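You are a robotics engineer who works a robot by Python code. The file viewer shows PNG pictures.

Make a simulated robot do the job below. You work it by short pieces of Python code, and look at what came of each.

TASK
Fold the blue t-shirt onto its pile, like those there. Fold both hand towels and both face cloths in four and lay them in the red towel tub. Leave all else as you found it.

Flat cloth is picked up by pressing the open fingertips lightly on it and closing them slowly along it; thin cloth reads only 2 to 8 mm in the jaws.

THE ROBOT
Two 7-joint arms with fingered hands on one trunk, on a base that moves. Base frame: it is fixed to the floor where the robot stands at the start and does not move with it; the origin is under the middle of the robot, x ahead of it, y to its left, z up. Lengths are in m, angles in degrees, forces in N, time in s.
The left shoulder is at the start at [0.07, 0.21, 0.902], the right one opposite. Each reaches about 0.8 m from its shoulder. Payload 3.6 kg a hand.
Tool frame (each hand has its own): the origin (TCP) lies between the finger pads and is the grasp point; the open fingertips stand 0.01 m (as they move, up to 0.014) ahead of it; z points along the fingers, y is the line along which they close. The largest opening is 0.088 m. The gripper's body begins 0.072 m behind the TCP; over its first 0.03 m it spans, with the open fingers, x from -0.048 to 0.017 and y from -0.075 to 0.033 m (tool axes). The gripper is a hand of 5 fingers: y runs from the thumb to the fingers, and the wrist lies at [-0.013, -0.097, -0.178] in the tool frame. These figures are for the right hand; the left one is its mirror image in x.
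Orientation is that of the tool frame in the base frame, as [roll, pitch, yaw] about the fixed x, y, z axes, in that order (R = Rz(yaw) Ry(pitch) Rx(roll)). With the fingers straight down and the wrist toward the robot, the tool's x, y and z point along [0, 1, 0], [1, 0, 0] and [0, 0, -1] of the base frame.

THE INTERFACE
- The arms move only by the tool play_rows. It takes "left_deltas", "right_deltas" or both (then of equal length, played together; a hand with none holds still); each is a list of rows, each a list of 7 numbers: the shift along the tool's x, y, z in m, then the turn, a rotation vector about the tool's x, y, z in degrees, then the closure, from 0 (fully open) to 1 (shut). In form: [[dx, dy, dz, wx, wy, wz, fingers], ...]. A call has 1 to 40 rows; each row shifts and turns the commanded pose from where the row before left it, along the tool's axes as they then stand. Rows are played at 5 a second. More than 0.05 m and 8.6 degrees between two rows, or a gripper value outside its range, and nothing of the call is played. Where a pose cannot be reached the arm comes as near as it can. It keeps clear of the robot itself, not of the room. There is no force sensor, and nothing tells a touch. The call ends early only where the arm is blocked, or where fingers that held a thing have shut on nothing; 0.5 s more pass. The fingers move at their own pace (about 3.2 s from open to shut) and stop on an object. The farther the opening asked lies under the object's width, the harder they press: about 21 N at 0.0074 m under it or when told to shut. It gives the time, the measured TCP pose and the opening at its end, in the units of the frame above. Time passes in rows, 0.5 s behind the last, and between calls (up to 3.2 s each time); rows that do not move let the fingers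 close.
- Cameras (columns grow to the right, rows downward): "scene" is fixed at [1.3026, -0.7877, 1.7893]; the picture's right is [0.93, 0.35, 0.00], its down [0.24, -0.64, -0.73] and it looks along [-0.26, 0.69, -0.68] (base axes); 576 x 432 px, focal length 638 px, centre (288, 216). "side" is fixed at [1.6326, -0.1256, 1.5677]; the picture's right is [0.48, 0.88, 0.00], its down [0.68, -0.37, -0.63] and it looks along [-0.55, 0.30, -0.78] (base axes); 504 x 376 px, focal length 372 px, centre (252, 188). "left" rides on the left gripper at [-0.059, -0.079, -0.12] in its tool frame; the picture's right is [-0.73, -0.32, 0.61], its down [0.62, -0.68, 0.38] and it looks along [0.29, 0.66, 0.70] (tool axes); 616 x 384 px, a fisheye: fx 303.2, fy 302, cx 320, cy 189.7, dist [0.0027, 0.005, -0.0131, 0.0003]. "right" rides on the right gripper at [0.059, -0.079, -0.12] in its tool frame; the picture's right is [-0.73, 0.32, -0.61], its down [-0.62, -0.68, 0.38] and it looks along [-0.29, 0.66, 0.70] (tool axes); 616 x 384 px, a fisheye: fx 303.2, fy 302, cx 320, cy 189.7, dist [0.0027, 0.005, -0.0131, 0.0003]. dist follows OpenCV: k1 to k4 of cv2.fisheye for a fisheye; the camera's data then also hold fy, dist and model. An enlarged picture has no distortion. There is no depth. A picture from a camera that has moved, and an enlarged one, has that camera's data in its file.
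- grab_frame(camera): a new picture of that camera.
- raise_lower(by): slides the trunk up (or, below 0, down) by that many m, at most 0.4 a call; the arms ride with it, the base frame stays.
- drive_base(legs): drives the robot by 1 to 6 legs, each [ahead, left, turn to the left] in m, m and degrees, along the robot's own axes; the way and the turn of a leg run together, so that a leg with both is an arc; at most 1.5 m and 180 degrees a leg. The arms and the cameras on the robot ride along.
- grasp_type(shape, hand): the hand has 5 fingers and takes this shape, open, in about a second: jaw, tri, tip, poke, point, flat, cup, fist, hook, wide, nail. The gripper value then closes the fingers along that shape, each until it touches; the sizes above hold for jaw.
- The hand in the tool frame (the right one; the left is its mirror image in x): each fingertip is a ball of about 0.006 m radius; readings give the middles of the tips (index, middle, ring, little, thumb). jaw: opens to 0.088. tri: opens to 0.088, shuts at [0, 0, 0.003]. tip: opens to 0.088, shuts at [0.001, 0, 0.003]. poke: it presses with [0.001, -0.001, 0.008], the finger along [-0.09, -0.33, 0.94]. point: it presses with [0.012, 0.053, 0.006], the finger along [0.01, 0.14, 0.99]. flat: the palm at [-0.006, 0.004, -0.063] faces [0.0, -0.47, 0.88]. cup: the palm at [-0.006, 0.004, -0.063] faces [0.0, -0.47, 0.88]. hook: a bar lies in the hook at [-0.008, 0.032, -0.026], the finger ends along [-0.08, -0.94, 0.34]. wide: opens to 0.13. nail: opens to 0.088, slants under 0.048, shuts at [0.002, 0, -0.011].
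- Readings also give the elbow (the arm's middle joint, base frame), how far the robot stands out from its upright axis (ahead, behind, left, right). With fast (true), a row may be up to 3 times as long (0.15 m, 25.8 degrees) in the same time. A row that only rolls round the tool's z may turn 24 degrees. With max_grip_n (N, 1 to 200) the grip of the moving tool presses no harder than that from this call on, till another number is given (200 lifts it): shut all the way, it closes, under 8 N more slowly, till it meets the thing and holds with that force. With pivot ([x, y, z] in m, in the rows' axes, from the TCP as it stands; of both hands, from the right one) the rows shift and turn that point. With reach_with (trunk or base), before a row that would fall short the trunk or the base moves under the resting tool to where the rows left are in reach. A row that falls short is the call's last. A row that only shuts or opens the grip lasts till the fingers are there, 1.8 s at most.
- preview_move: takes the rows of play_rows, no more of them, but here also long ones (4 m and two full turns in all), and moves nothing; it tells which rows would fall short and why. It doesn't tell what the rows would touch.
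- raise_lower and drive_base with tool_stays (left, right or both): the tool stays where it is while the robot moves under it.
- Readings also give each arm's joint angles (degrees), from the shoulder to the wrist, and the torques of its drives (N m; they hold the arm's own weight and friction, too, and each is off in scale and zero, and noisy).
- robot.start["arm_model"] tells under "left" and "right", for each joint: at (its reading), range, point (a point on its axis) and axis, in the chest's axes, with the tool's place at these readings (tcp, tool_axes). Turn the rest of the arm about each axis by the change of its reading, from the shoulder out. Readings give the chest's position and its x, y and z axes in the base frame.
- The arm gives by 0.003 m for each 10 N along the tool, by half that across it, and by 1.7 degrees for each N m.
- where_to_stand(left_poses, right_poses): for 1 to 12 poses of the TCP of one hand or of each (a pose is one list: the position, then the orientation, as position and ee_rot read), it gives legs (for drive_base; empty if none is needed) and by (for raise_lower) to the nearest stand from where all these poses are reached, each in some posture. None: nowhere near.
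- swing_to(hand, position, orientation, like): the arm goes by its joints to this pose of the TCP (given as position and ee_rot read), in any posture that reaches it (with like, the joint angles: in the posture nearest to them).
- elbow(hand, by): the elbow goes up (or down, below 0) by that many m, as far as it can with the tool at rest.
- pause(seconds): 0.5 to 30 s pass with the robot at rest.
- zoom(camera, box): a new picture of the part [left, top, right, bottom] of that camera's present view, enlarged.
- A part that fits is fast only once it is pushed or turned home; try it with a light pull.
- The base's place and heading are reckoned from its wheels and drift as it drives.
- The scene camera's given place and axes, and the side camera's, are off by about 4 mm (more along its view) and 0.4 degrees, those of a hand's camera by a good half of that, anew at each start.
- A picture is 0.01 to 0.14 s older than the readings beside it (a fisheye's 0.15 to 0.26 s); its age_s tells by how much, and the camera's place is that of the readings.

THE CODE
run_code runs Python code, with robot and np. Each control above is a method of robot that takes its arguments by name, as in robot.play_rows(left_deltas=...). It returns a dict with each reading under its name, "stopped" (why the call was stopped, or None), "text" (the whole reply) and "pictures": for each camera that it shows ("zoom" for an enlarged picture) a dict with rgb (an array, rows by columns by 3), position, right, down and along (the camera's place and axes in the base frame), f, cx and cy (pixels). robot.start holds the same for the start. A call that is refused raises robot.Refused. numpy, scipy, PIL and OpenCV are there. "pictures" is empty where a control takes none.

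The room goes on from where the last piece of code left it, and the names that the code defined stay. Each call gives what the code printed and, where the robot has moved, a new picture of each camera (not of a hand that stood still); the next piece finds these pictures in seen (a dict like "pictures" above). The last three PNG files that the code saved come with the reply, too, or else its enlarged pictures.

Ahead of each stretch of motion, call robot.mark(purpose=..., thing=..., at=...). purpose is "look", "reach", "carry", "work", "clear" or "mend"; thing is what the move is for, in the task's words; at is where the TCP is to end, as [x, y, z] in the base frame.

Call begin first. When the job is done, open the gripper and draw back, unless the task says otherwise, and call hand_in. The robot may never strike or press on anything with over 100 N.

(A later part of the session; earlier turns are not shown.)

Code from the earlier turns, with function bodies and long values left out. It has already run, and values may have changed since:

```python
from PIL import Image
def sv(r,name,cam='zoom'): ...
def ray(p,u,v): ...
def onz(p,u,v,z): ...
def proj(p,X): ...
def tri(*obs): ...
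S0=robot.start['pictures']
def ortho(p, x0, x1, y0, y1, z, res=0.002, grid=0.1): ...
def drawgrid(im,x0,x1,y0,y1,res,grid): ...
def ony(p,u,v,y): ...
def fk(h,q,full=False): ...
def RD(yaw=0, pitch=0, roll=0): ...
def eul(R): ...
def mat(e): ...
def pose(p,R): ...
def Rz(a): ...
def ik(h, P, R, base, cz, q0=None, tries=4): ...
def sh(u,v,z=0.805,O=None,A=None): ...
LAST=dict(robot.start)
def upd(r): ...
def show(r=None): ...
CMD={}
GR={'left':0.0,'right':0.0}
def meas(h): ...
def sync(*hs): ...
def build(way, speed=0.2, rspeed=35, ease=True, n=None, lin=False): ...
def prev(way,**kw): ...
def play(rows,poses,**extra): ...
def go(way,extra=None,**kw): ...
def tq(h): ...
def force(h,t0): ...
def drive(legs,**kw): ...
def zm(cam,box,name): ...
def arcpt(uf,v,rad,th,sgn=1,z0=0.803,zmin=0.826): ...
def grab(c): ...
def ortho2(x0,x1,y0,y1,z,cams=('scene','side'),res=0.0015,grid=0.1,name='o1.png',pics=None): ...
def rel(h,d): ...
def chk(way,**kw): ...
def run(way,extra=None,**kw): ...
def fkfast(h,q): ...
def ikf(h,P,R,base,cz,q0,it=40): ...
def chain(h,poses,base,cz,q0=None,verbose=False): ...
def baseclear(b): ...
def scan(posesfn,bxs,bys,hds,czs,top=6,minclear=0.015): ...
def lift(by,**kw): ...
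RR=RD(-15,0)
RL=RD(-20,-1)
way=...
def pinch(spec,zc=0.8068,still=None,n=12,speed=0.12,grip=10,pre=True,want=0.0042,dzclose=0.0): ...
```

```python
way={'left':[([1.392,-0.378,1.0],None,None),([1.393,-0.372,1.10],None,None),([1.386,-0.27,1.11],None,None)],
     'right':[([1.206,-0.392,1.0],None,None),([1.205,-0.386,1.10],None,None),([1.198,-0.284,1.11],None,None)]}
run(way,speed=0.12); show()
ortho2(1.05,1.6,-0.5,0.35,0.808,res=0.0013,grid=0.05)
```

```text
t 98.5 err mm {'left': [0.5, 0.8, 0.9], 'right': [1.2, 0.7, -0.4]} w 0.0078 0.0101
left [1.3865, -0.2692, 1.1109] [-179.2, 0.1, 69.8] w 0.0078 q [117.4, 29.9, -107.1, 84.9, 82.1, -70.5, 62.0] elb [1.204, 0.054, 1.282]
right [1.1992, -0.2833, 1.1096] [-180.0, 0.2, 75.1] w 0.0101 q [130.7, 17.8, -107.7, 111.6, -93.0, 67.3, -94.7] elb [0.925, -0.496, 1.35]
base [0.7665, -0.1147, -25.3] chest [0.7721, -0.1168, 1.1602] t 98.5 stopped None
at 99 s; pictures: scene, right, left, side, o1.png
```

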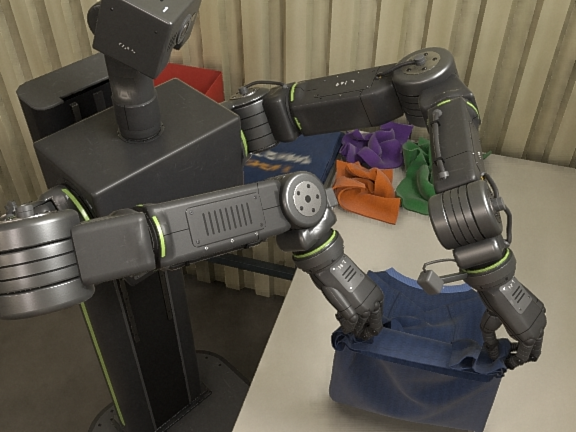

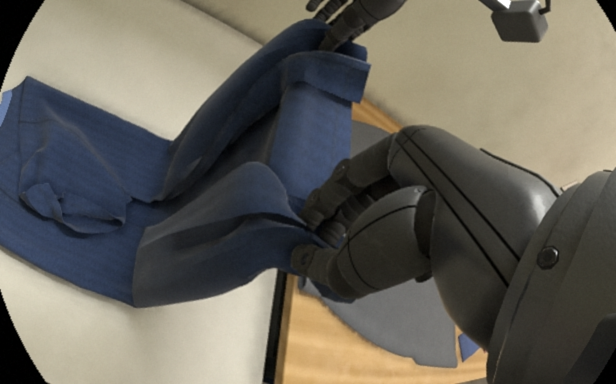

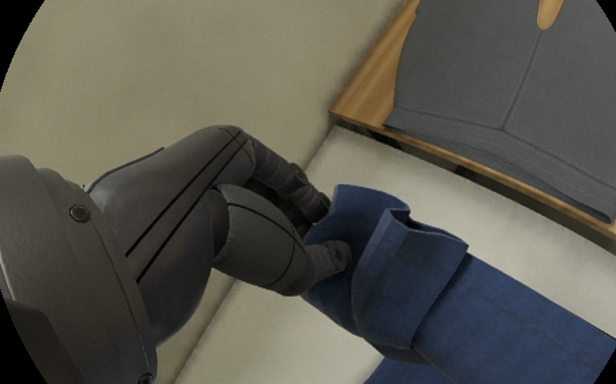

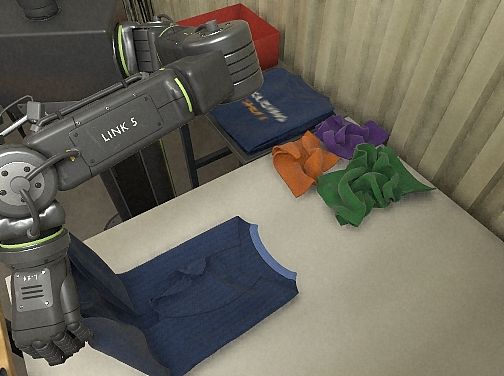

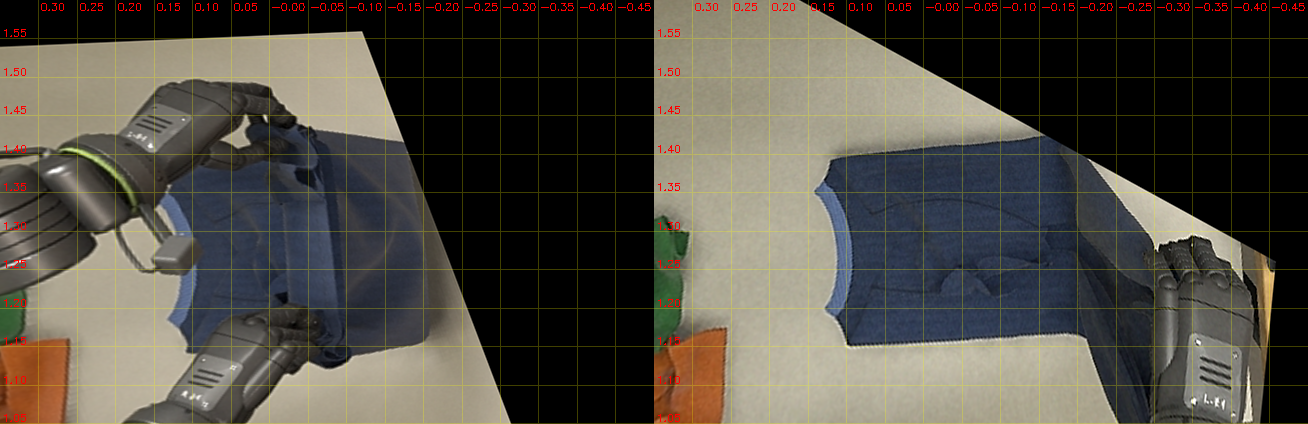

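```python
way={'left':[([1.381,-0.2,1.10],None,None),([1.376,-0.125,1.055],None,None)],
     'right':[([1.193,-0.214,1.10],RD(-12),None),([1.188,-0.139,1.055],RD(-10),None)]}
robot.mark(purpose='work',thing='blue t-shirt',at=[1.18,0.08,0.84])
run(way,speed=0.12)
b=np.array(LAST['robot x, y, heading'])
for hd in (-10,0,10):
    bb=[0.77,-0.11,hd]
    print(hd,baseclear(np.array(bb)),[round(chain(h,[CMD[h]],bb,1.16)) for h in GR], chain('left',[([1.37,0,0.95],RD(-20)),([1.362,0.095,0.84],RD(-20))],bb,1.16),chain('right',[([1.18,0,0.95],RD(-5)),([1.175,0.08,0.84],RD(0))],bb,1.16))
```

```text
t 101.5 err mm {'left': [-0.2, 0.9, 0.6], 'right': [0.6, 2.0, 0.0]} w 0.0078 0.0101
-10 0.060447293690343684 [25, 21] 29.548596749500746 -28.22428092409848
0 0.05408857734630135 [27, 17] 32.75216822966913 1.1419427384428913
10 0.04538711109455834 [24, 9] 34.931631925746075 7.805201316476603
at 102 s; pictures: scene, right, left, side
```

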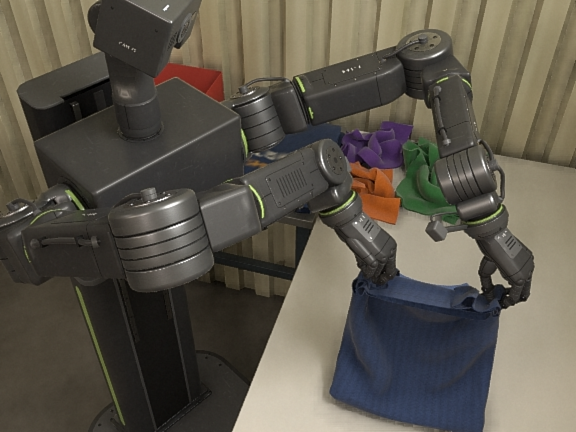

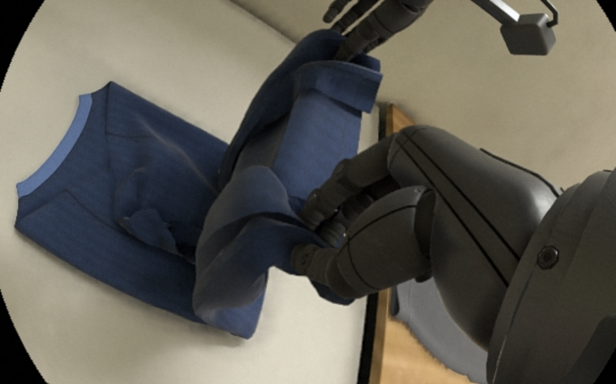

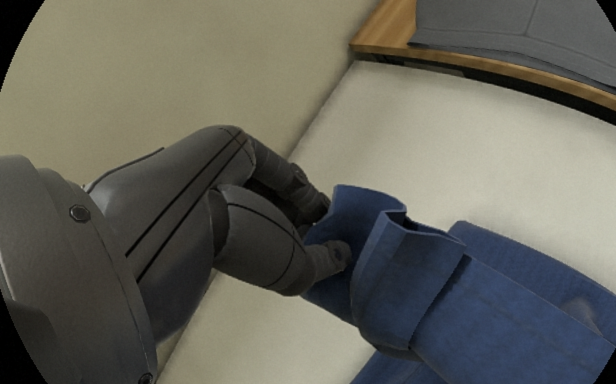

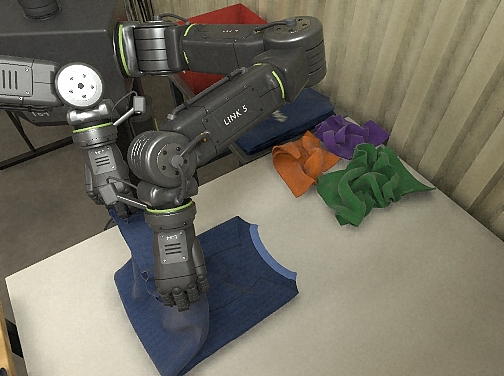

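```python
drive([[-0.012,0.004,36]],tool_stays='both'); show()
way={'left':[([1.371,-0.03,0.99],RD(-18),None),([1.366,0.05,0.905],RD(-15),None)],
     'right':[([1.184,-0.044,0.99],RD(-6),None),([1.179,0.036,0.905],RD(-3),None)]}
run(way,speed=0.12); show()
ortho2(1.05,1.6,-0.35,0.3,0.812,res=0.001,grid=0.05)
```

```text
drive -> [0.7573, -0.1112, 11.5] t 107.4 stopped None w 0.0078 0.0101
left [1.3764, -0.1164, 1.056] [-178.9, 0.2, 71.0] w 0.0078 q [105.1, -1.2, -99.6, 62.4, 86.9, -58.3, 37.9] elb [1.082, 0.134, 1.236]
right [1.1892, -0.1328, 1.0549] [-179.6, -0.1, 81.0] w 0.0101 q [132.8, 33.3, -116.7, 133.6, -98.8, 81.2, -63.0] elb [1.101, -0.405, 1.336]
base [0.7573, -0.1112, 11.5] chest [0.7612, -0.1108, 1.1614] t 107.4 stopped None
t 110.6 err mm {'left': [-0.6, 1.3, -0.5], 'right': [-0.3, 0.9, -0.1]} w 0.0078 0.0101
left [1.3654, 0.0513, 0.9045] [179.8, 0.2, 74.8] w 0.0078 q [93.7, 23.2, -110.4, 80.7, 70.2, -41.3, 44.4] elb [1.052, 0.262, 1.171]
right [1.1787, 0.0369, 0.9049] [179.9, 0.1, 86.8] w 0.0101 q [107.8, -2.3, -120.0, 107.8, -113.7, 77.7, -49.2] elb [1.15, -0.207, 1.242]
base [0.7573, -0.1112, 11.5] chest [0.7615, -0.1092, 1.162] t 110.6 stopped None
at 111 s; pictures: scene, right, left, side, o1.png
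```

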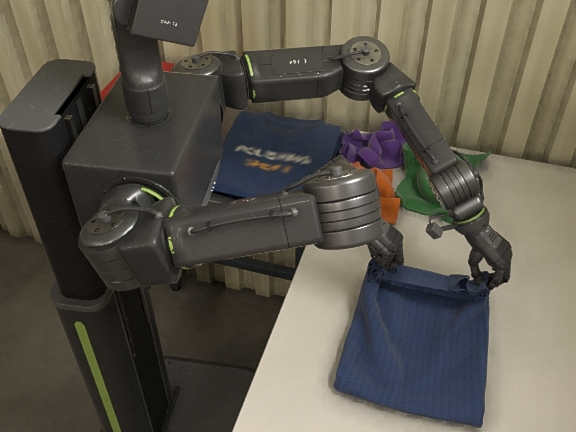

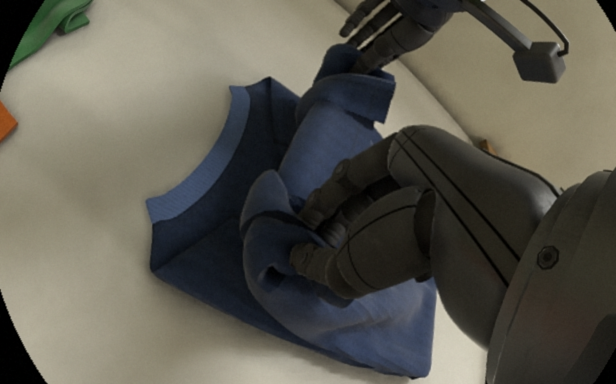

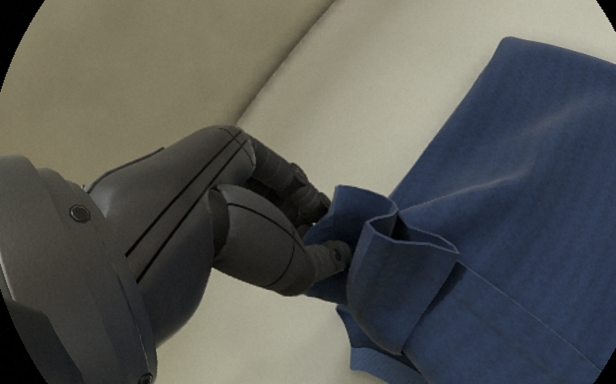

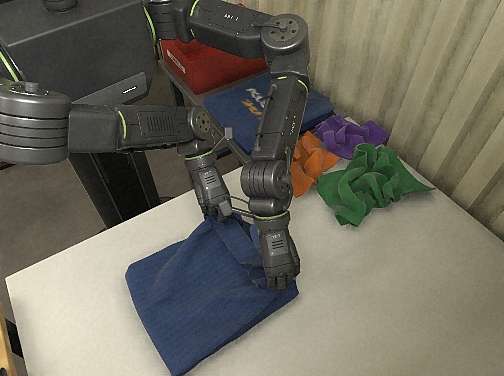

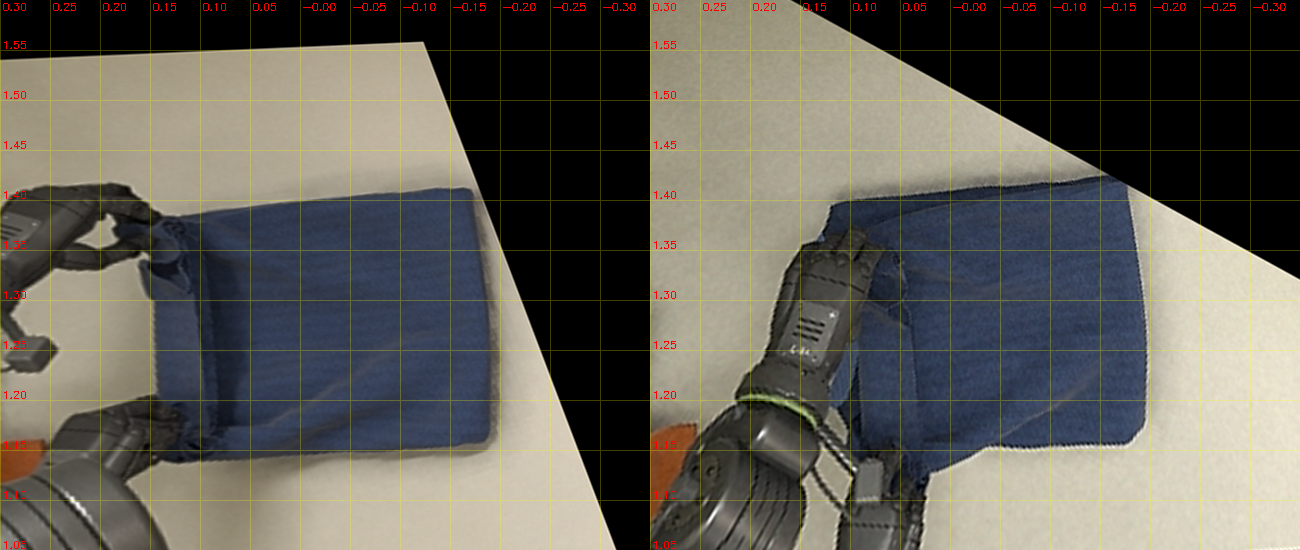

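```python
def hem(y,z,yl=-20,yr=-10,pr=0):
    xl=1.366-0.065*(y-0.044); return ([xl,y+0.007,z],RD(yl),None),([xl-0.187,y-0.007,z],RD(yr,pr),None)
def hw(lst): 
    t=[hem(*a) for a in lst]; return {'left':[x[0] for x in t],'right':[x[1] for x in t]}
way=hw([(-0.04,0.99,-18,-8),(-0.125,1.075,-22,-15),(-0.18,1.125,-25,-20,-5),(-0.235,1.115,-28,-25,-5),(-0.2,1.085,-25,-20,-5),(-0.1,0.985,-20,-10)])
for hd in (11.5,0,-4):
    print(hd,[round(chain(h,[(p,R) for p,R,g in way[h]],[0.757,-0.111,hd],1.16)) for h in way], [round(chain(h,[(p,R) for p,R,g in hw([(-0.05,0.93,-18,-5),(0.03,0.85,-15,0)])[h]],[0.757,-0.111,hd],1.16)) for h in way])
ok,rows,poses=chk(way,speed=0.13); print(ok)
```

```text
11.5 [-41, 2] [34, 13]
0 [18, 10] [32, 9]
-4 [24, 13] [31, 6]
left hand would fall short: row 15 (row 15: the arm would meet the robot's body; short by 0.014 m and 1.0 degrees; another posture of the arm reaches the last pose; with reach_with the robot looks for a place from which the rows are in reach)
left fingertips at the last pose, as now bent (base frame): [[1.383, -0.101, 0.982], [1.388, -0.086, 0.982], [1.388, -0.073, 0.985], [1.393, -0.061, 0.995], [1.369, -0.092, 0.984]]
right fingertips at the last pose, as now bent (base frame): [[1.199, -0.102, 0.982], [1.196, -0.116, 0.983], [1.181, -0.127, 1.04], [1.178, -0.136, 1.044], [1.181, -0.105, 0.984]]
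False
at 111 s; pictures: scene, side
```

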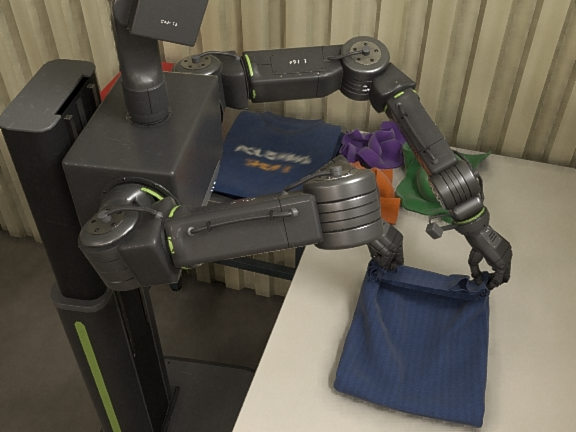

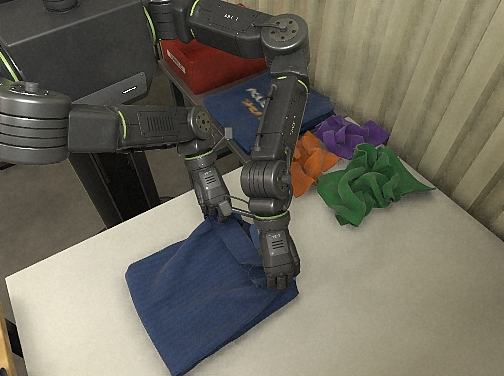

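```python
robot.mark(purpose='mend',thing='blue t-shirt',at=[1.2,-0.24,1.115])
run(hw([(-0.03,0.985,-18,-8),(-0.09,1.04,-20,-12)]),speed=0.13)
drive([[0,0,-13]],tool_stays='both')
run(hw([(-0.15,1.10,-24,-17,-3),(-0.195,1.13,-26,-22,-5),(-0.24,1.112,-28,-25,-5),(-0.205,1.078,-25,-20,-5),(-0.12,0.995,-20,-12)]),speed=0.12); show()
ortho2(1.05,1.6,-0.35,0.3,0.812,res=0.001,grid=0.05)
```

```text
t 113.2 err mm {'left': [0.2, 0.4, 0.2], 'right': [0.1, 0.6, -0.2]} w 0.0078 0.0101
drive -> [0.7523, -0.1066, -1.6] t 115.8 stopped None w 0.0078 0.0101
t 119.8 err mm {'left': [-0.3, 0.4, -0.2], 'right': [0.3, -0.6, 0.1]} w 0.0078 0.009
left [1.3764, -0.1126, 0.9948] [179.9, 0.0, 69.8] w 0.0078 q [104.1, 20.7, -108.4, 84.7, 74.2, -53.0, 54.8] elb [1.126, 0.172, 1.226]
right [1.19, -0.1276, 0.9951] [-179.9, 0.1, 78.1] w 0.009 q [130.2, 9.2, -123.6, 123.3, -103.3, 66.3, -55.8] elb [1.066, -0.355, 1.348]
base [0.7523, -0.1066, -1.6] chest [0.7616, -0.1101, 1.1621] t 119.8 stopped None
at 120 s; pictures: scene, right, left, side, o1.png
```

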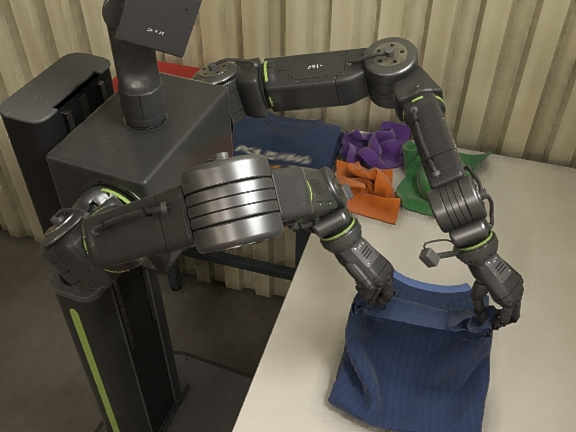

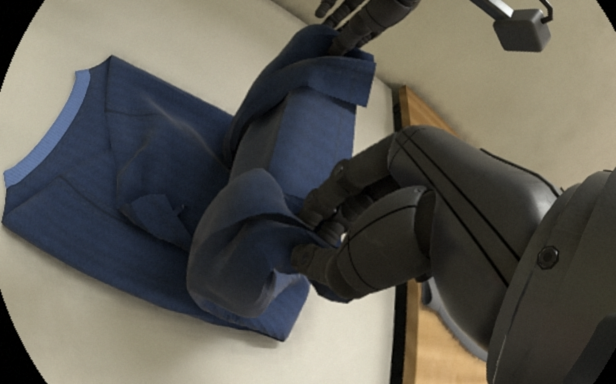

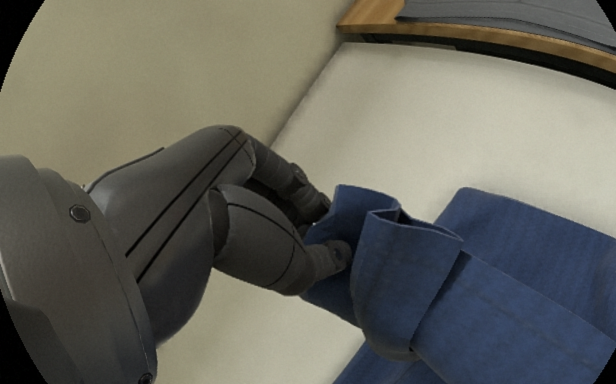

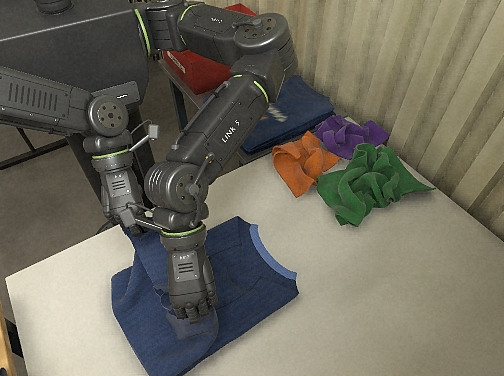

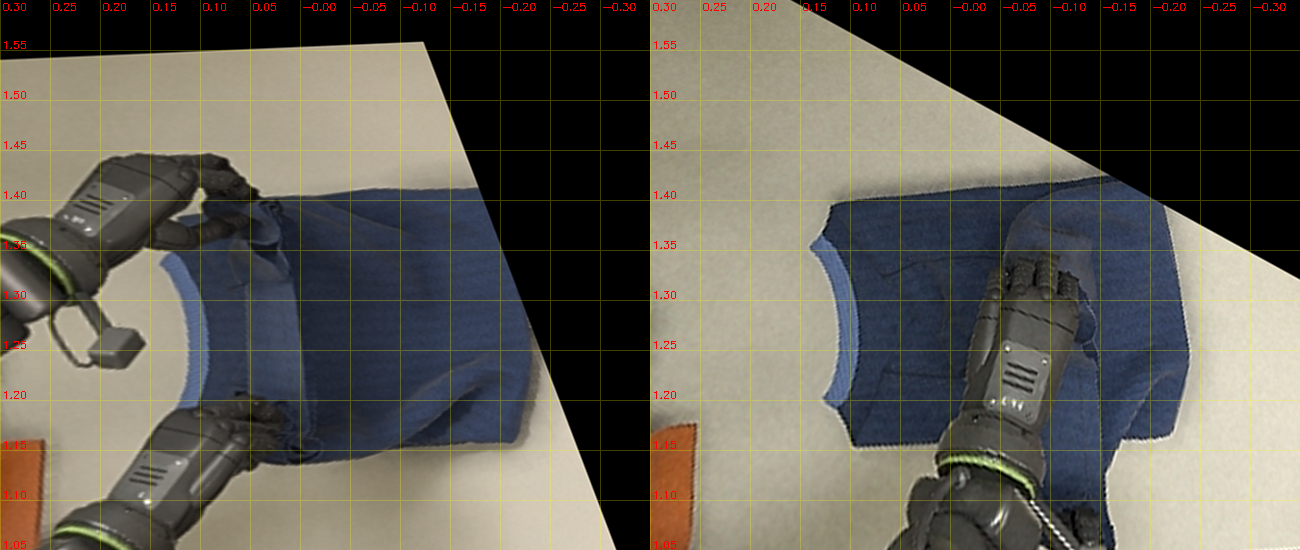

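```python
robot.mark(purpose='work',thing='blue t-shirt',at=[1.18,0.04,0.85])
run(hw([(-0.04,0.925,-18,-5),(0.015,0.877,-15,0),(0.05,0.848,-12,3)]),speed=0.1); show()
ortho2(1.05,1.6,-0.35,0.3,0.815,res=0.001,grid=0.05)
```

```text
t 123.8 err mm {'left': [-0.6, 0.6, -0.5], 'right': [0.5, 0.7, -0.2]} w 0.0074 0.0082
left [1.365, 0.0576, 0.8475] [-180.0, 0.2, 77.9] w 0.0074 q [91.9, 41.9, -117.5, 92.4, 53.3, -39.6, 63.6] elb [1.085, 0.276, 1.156]
right [1.1791, 0.0437, 0.8478] [-179.9, 0.0, 92.9] w 0.0082 q [85.7, -10.8, -110.9, 93.2, -132.5, 80.9, -69.2] elb [1.119, -0.247, 1.128]
base [0.7523, -0.1066, -1.6] chest [0.7615, -0.1093, 1.1607] t 123.8 stopped None
at 124 s; pictures: scene, right, left, side, o1.png
```

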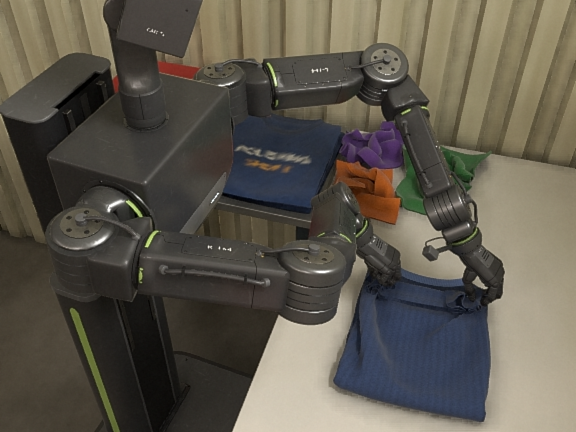

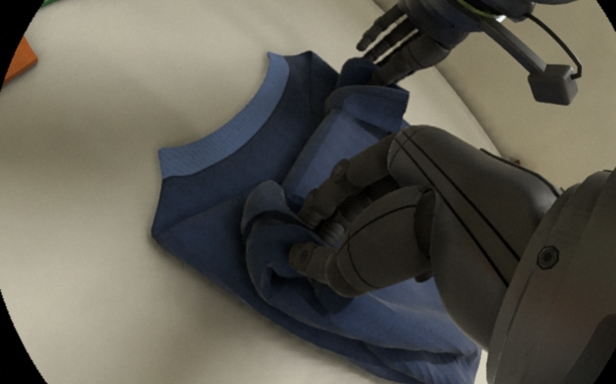

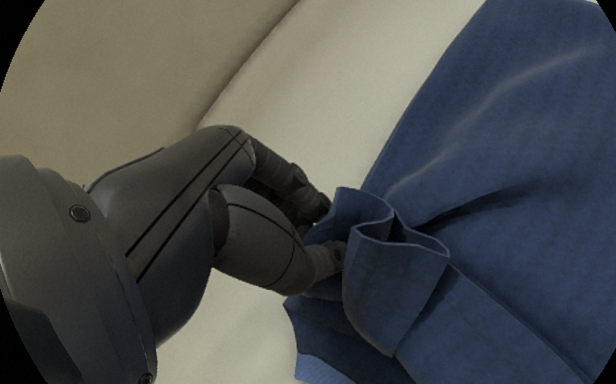

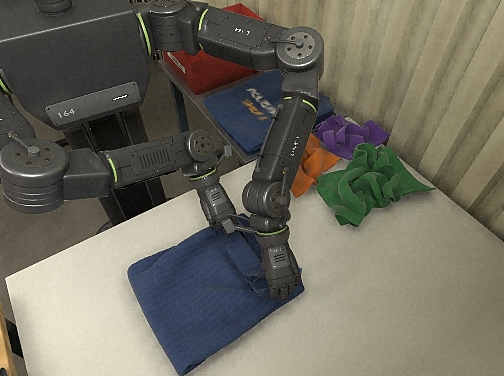

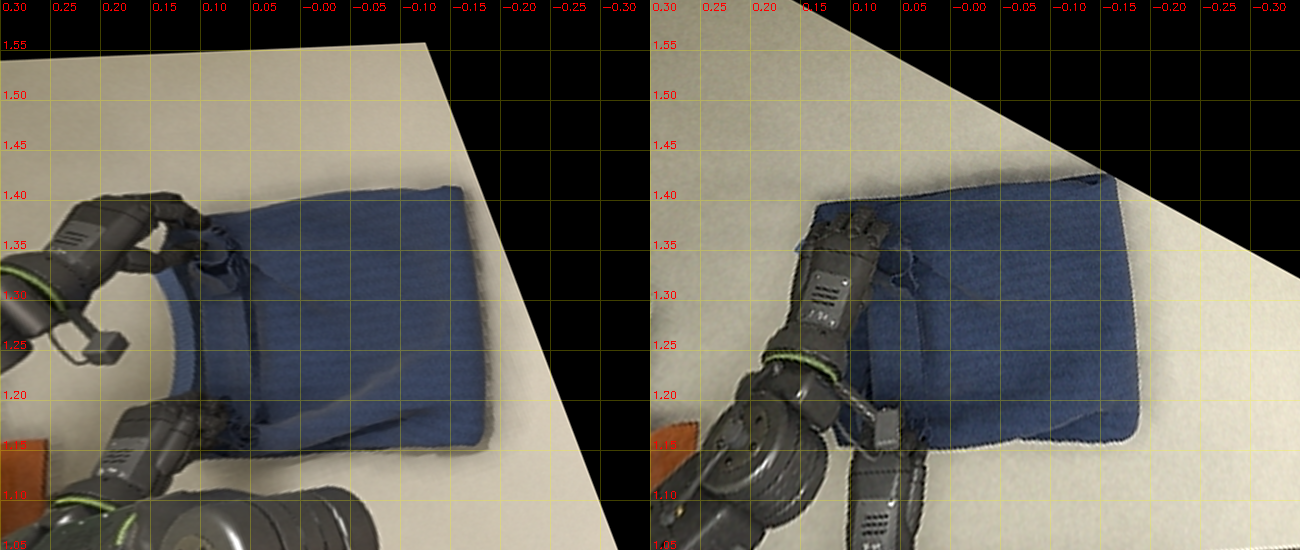

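```python
robot.mark(purpose='mend',thing='blue t-shirt',at=[1.185,-0.025,0.85])
run(hw([(0.02,0.92,-15,-2),(-0.06,1.015,-19,-10),(-0.13,1.09,-23,-16,-3),(-0.18,1.128,-26,-22,-5),(-0.225,1.11,-28,-25,-5),(-0.19,1.075,-25,-20,-5),(-0.112,0.995,-20,-12),(-0.06,0.92,-18,-6),(-0.022,0.852,-15,-2)]),speed=0.15); show()
ortho2(1.05,1.6,-0.35,0.3,0.815,res=0.001,grid=0.05)
```

```text
t 129.9 err mm {'left': [-1.0, 0.7, 0.2], 'right': [0.1, 0.7, 0.0]} w 0.0074 0.0074
left [1.3693, -0.0143, 0.8522] [180.0, 0.1, 74.8] w 0.0074 q [92.5, 31.2, -118.7, 88.7, 54.0, -40.4, 68.0] elb [1.113, 0.227, 1.164]
right [1.1834, -0.0283, 0.852] [180.0, 0.1, 88.0] w 0.0074 q [94.8, -3.4, -119.3, 105.3, -129.2, 76.9, -57.5] elb [1.128, -0.288, 1.177]
base [0.7523, -0.1066, -1.6] chest [0.7614, -0.1098, 1.1659] t 129.9 stopped None
at 130 s; pictures: scene, right, left, side, o1.png
```

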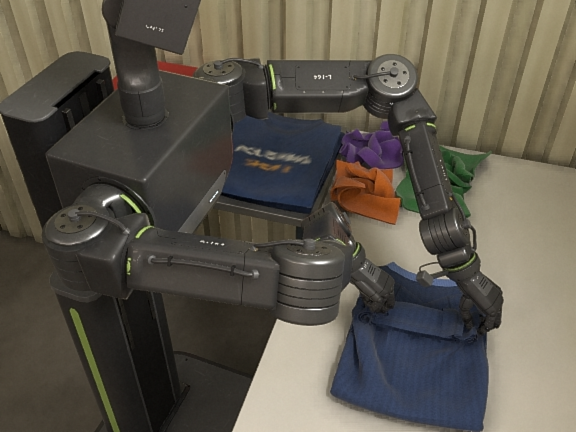

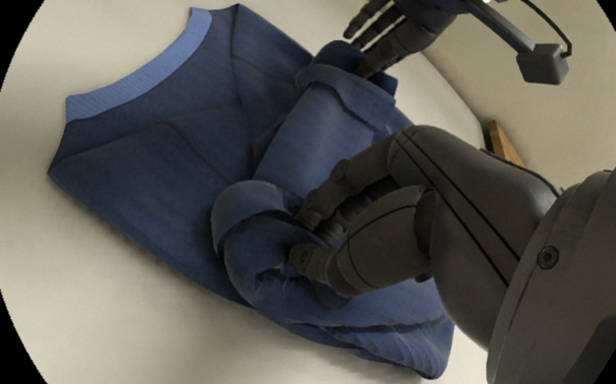

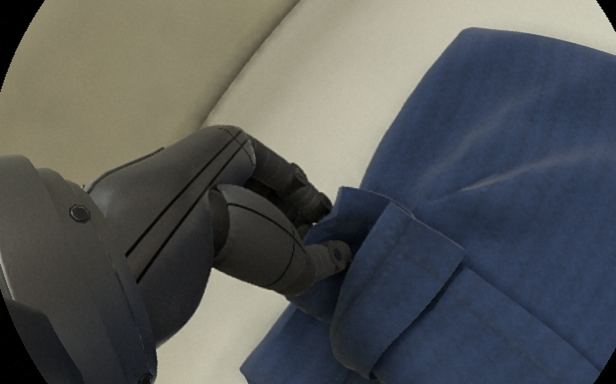

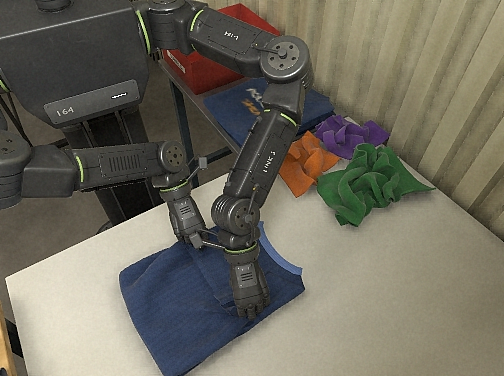

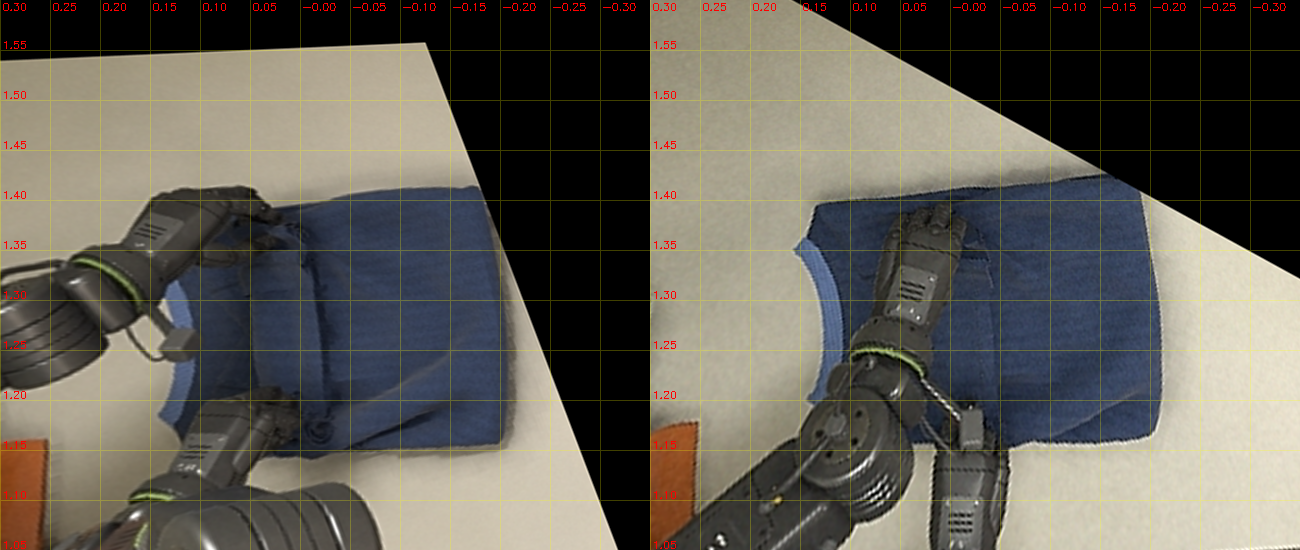

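```python
robot.mark(purpose='clear',thing='blue t-shirt',at=[1.19,-0.1,0.95])
way={'left':[(rel('left',[0.008,0.002,0]),None,0.5),(rel('left',[0.012,-0.005,0.05]),None,0.42),(rel('left',[0.02,-0.08,0.11]),RD(-35),0.4)],
     'right':[(rel('right',[-0.008,0.002,0]),None,0.5),(rel('right',[-0.01,-0.005,0.05]),None,0.42),(rel('right',[0.01,-0.12,0.11]),RD(-25),0.4)]}
run(way,speed=0.1); show()
ortho2(1.05,1.6,-0.35,0.3,0.815,res=0.001,grid=0.05)
```

```text
t 135.8 err mm {'left': [-0.4, -1.0, 0.4], 'right': [-0.2, -0.9, -0.2]} w 0.0542 0.0526
left [1.3899, -0.096, 0.9624] [-179.8, 0.1, 55.3] w 0.0542 q [100.6, 22.8, -111.1, 79.2, 85.3, -41.6, 29.6] elb [1.126, 0.183, 1.209]
right [1.1931, -0.1499, 0.9618] [180.0, -0.3, 65.1] w 0.0526 q [123.8, 8.3, -125.7, 122.1, -105.0, 72.8, -43.7] elb [1.086, -0.351, 1.322]
base [0.7523, -0.1066, -1.6] chest [0.7617, -0.1104, 1.1656] t 135.8 stopped None
at 136 s; pictures: scene, right, left, side, o1.png
```

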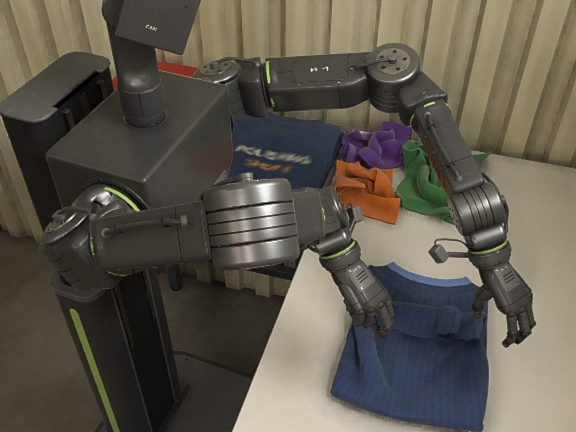

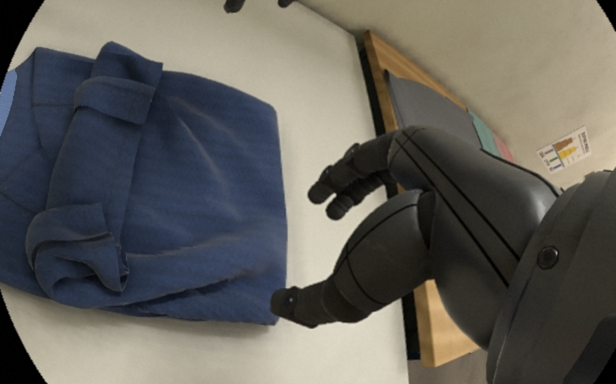

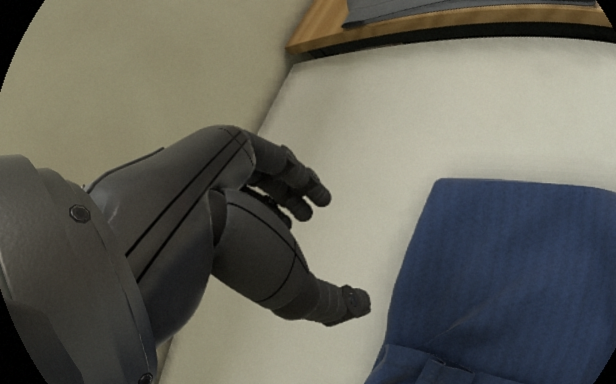

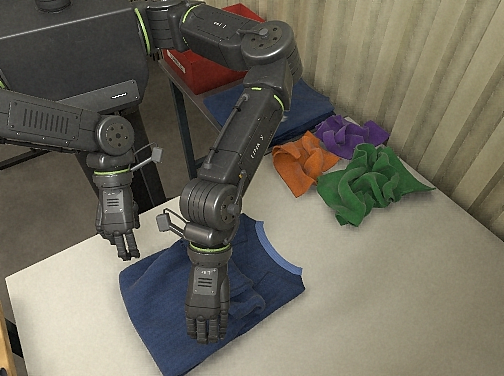

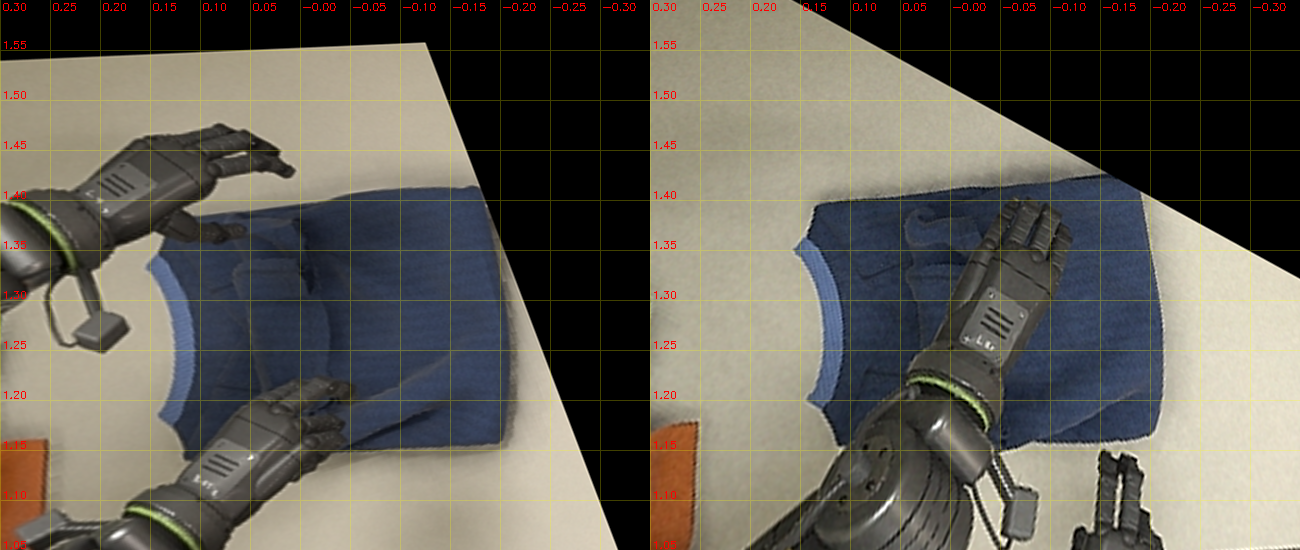

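```python
for yaw in (-85,-70,-55):
    print('pick yaw',yaw)
    scan({'right':[([1.205,-0.19,0.815],RD(yaw,-10)),([1.205,-0.19,0.95],RD(yaw,-10)),([1.205,-0.2,1.05],RD(yaw,-10))],'left':[([1.385,-0.175,0.815],RD(yaw,-10)),([1.385,-0.18,1.05],RD(yaw,-10))]},(0.72,0.76,0.8,0.84),(-0.08,-0.11),(-5,-15,-25,-35),(1.165,1.27),top=3)
for yaw in (95,110,125):
    print('lay yaw',yaw)
    scan({'right':[([0.905,0.53,1.2],RD(yaw,0)),([0.92,0.38,1.02],RD(yaw,10)),([0.935,0.245,0.86],RD(yaw,15))],'left':[([0.725,0.515,1.2],RD(yaw,0)),([0.74,0.365,1.02],RD(yaw,10)),([0.755,0.23,0.86],RD(yaw,15))]},(0.7,0.77),(-0.11,-0.15,-0.2),(70,80,90,100),(1.15,1.25,1.35),top=3)
```

```text
pick yaw -85
   (10, [10, 23], 0.84, -0.08, -15, 1.165, 0.032)
   (9, [9, 20], 0.84, -0.08, -5, 1.27, 0.035)
   (9, [9, 20], 0.84, -0.08, -5, 1.165, 0.035)
pick yaw -70
   (12, [12, 25], 0.84, -0.08, -15, 1.165, 0.032)
   (11, [11, 23], 0.8, -0.08, -15, 1.165, 0.061)
   (10, [10, 24], 0.84, -0.08, -5, 1.165, 0.035)
pick yaw -55
   (13, [13, 25], 0.8, -0.08, -15, 1.165, 0.061)
   (13, [13, 23], 0.76, -0.08, -15, 1.165, 0.073)
   (12, [12, 26], 0.84, -0.08, -15, 1.165, 0.032)
lay yaw 95
   (-22, [-22, 0], 0.7, -0.15, 80, 1.15, 0.114)
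   (-28, [-28, -9], 0.77, -0.15, 80, 1.15, 0.05)
   (-31, [-19, -31], 0.7, -0.11, 70, 1.15, 0.111)
lay yaw 110
   (-14, [-14, -10], 0.7, -0.11, 80, 1.15, 0.089)
   (-15, [1, -15], 0.7, -0.15, 90, 1.25, 0.094)
   (-22, [3, -22], 0.7, -0.11, 80, 1.25, 0.089)
lay yaw 125
   (-19, [-15, -19], 0.77, -0.15, 100, 1.25, 0.028)
   (-22, [-7, -22], 0.77, -0.15, 100, 1.35, 0.028)
   (-24, [-24, -15], 0.77, -0.11, 90, 1.15, 0.054)
at 136 s; pictures: none, as the robot has not moved
```

```python
for yaw in (95,110):
    print('lay yaw',yaw)
    scan({'right':[([0.905,0.52,1.19],RD(yaw,40)),([0.92,0.38,1.02],RD(yaw,35)),([0.935,0.245,0.86],RD(yaw,30))],'left':[([0.725,0.505,1.19],RD(yaw,40)),([0.74,0.365,1.02],RD(yaw,35)),([0.755,0.23,0.86],RD(yaw,30))]},(0.68,0.73,0.78),(-0.17,-0.21,-0.25,-0.29),(75,85,95),(1.1,1.2,1.3),top=5)
r=robot.zoom(camera='scene',box=[200,80,380,215]); sv(r,'z1.png')
Image.fromarray(np.hstack([ortho(S0[c],0.55,1.15,0.1,0.75,0.826,res=0.001,grid=0.05) for c in ('scene','side')])).save('o1.png')
Image.fromarray(np.hstack([ortho(S0[c],0.55,1.15,0.1,0.75,0.79,res=0.001,grid=0.05) for c in ('scene','side')])).save('o2.png')
```

```text
lay yaw 95
   (-8, [-8, 3], 0.78, -0.29, 75, 1.3, 0.018)
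   (-11, [-11, -3], 0.68, -0.25, 75, 1.1, 0.125)
   (-12, [-12, -1], 0.68, -0.29, 85, 1.1, 0.108)
   (-12, [-12, -3], 0.68, -0.21, 75, 1.1, 0.135)
   (-14, [-12, -14], 0.68, -0.29, 85, 1.2, 0.108)
lay yaw 110
   (-9, [7, -9], 0.73, -0.21, 85, 1.1, 0.065)
   (-10, [-7, -10], 0.73, -0.21, 75, 1.1, 0.087)
   (-13, [-13, 0], 0.73, -0.25, 85, 1.1, 0.061)
   (-18, [3, -18], 0.73, -0.25, 95, 1.2, 0.035)
   (-19, [4, -19], 0.68, -0.17, 75, 1.1, 0.118)
at 136 s; pictures: z1.png, o1.png, o2.png
```

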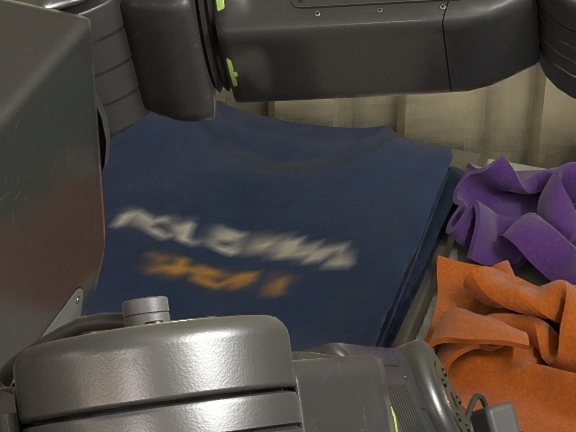

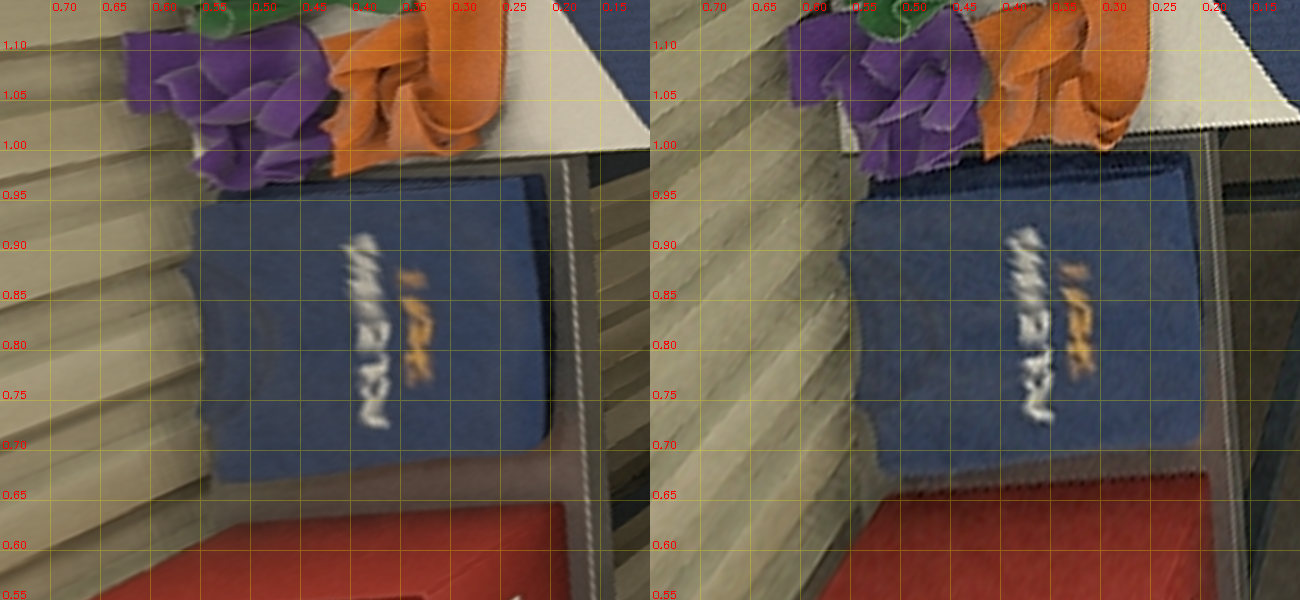

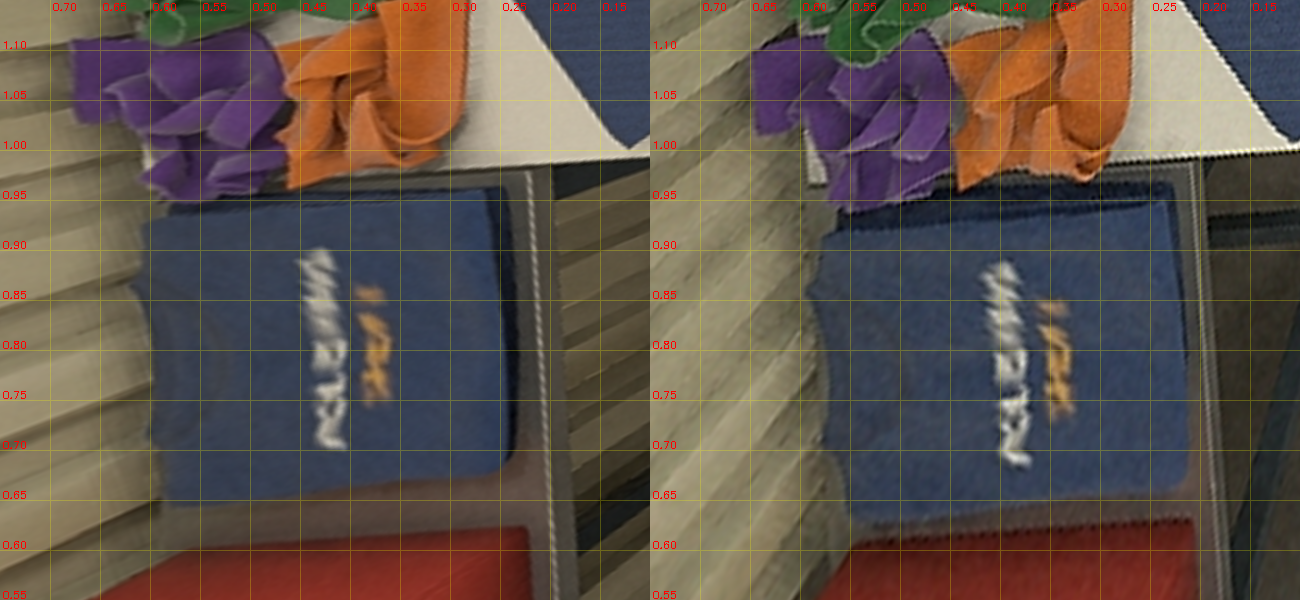

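```python
robot.mark(purpose='reach',thing='blue t-shirt',at=[1.2,-0.195,0.815])
drive([[0.068,0.03,-13.5]])
RR=RD(-78,-10); RL=RD(-82,-10)
way={'right':[([1.215,-0.225,0.93],RD(-60,-5),0.48),([1.195,-0.197,0.875],RR,0.48)],
     'left':[([1.42,-0.2,0.93],RD(-66,-5),0.48),([1.392,-0.18,0.875],RL,0.48)]}
run(way,speed=0.15); show()
ortho2(1.12,1.48,-0.3,-0.05,0.812,cams=('left','right'),res=0.0005,grid=0.02)
```

```text
drive -> [0.829, -0.0923, -15.3] t 137.7 stopped None w 0.0542 0.0526
t 140.0 err mm {'right': [0.5, 0.5, -0.3], 'left': [0.4, 0.9, -0.4]} w 0.0456 0.0456
left [1.3924, -0.1791, 0.8746] [-170.0, 0.1, 8.0] w 0.0456 q [88.9, 27.8, -106.7, 79.7, 101.3, -47.0, -19.7] elb [1.257, 0.132, 1.1531]
right [1.1955, -0.1965, 0.8747] [-170.1, 0.1, 12.0] w 0.0456 q [110.3, -2.0, -126.6, 111.8, -87.9, 75.4, -10.4] elb [1.132, -0.357, 1.256]
base [0.829, -0.0922, -15.3] chest [0.8328, -0.0914, 1.1664] t 140.0 stopped None
at 140 s; pictures: scene, right, left, side, o1.png
```

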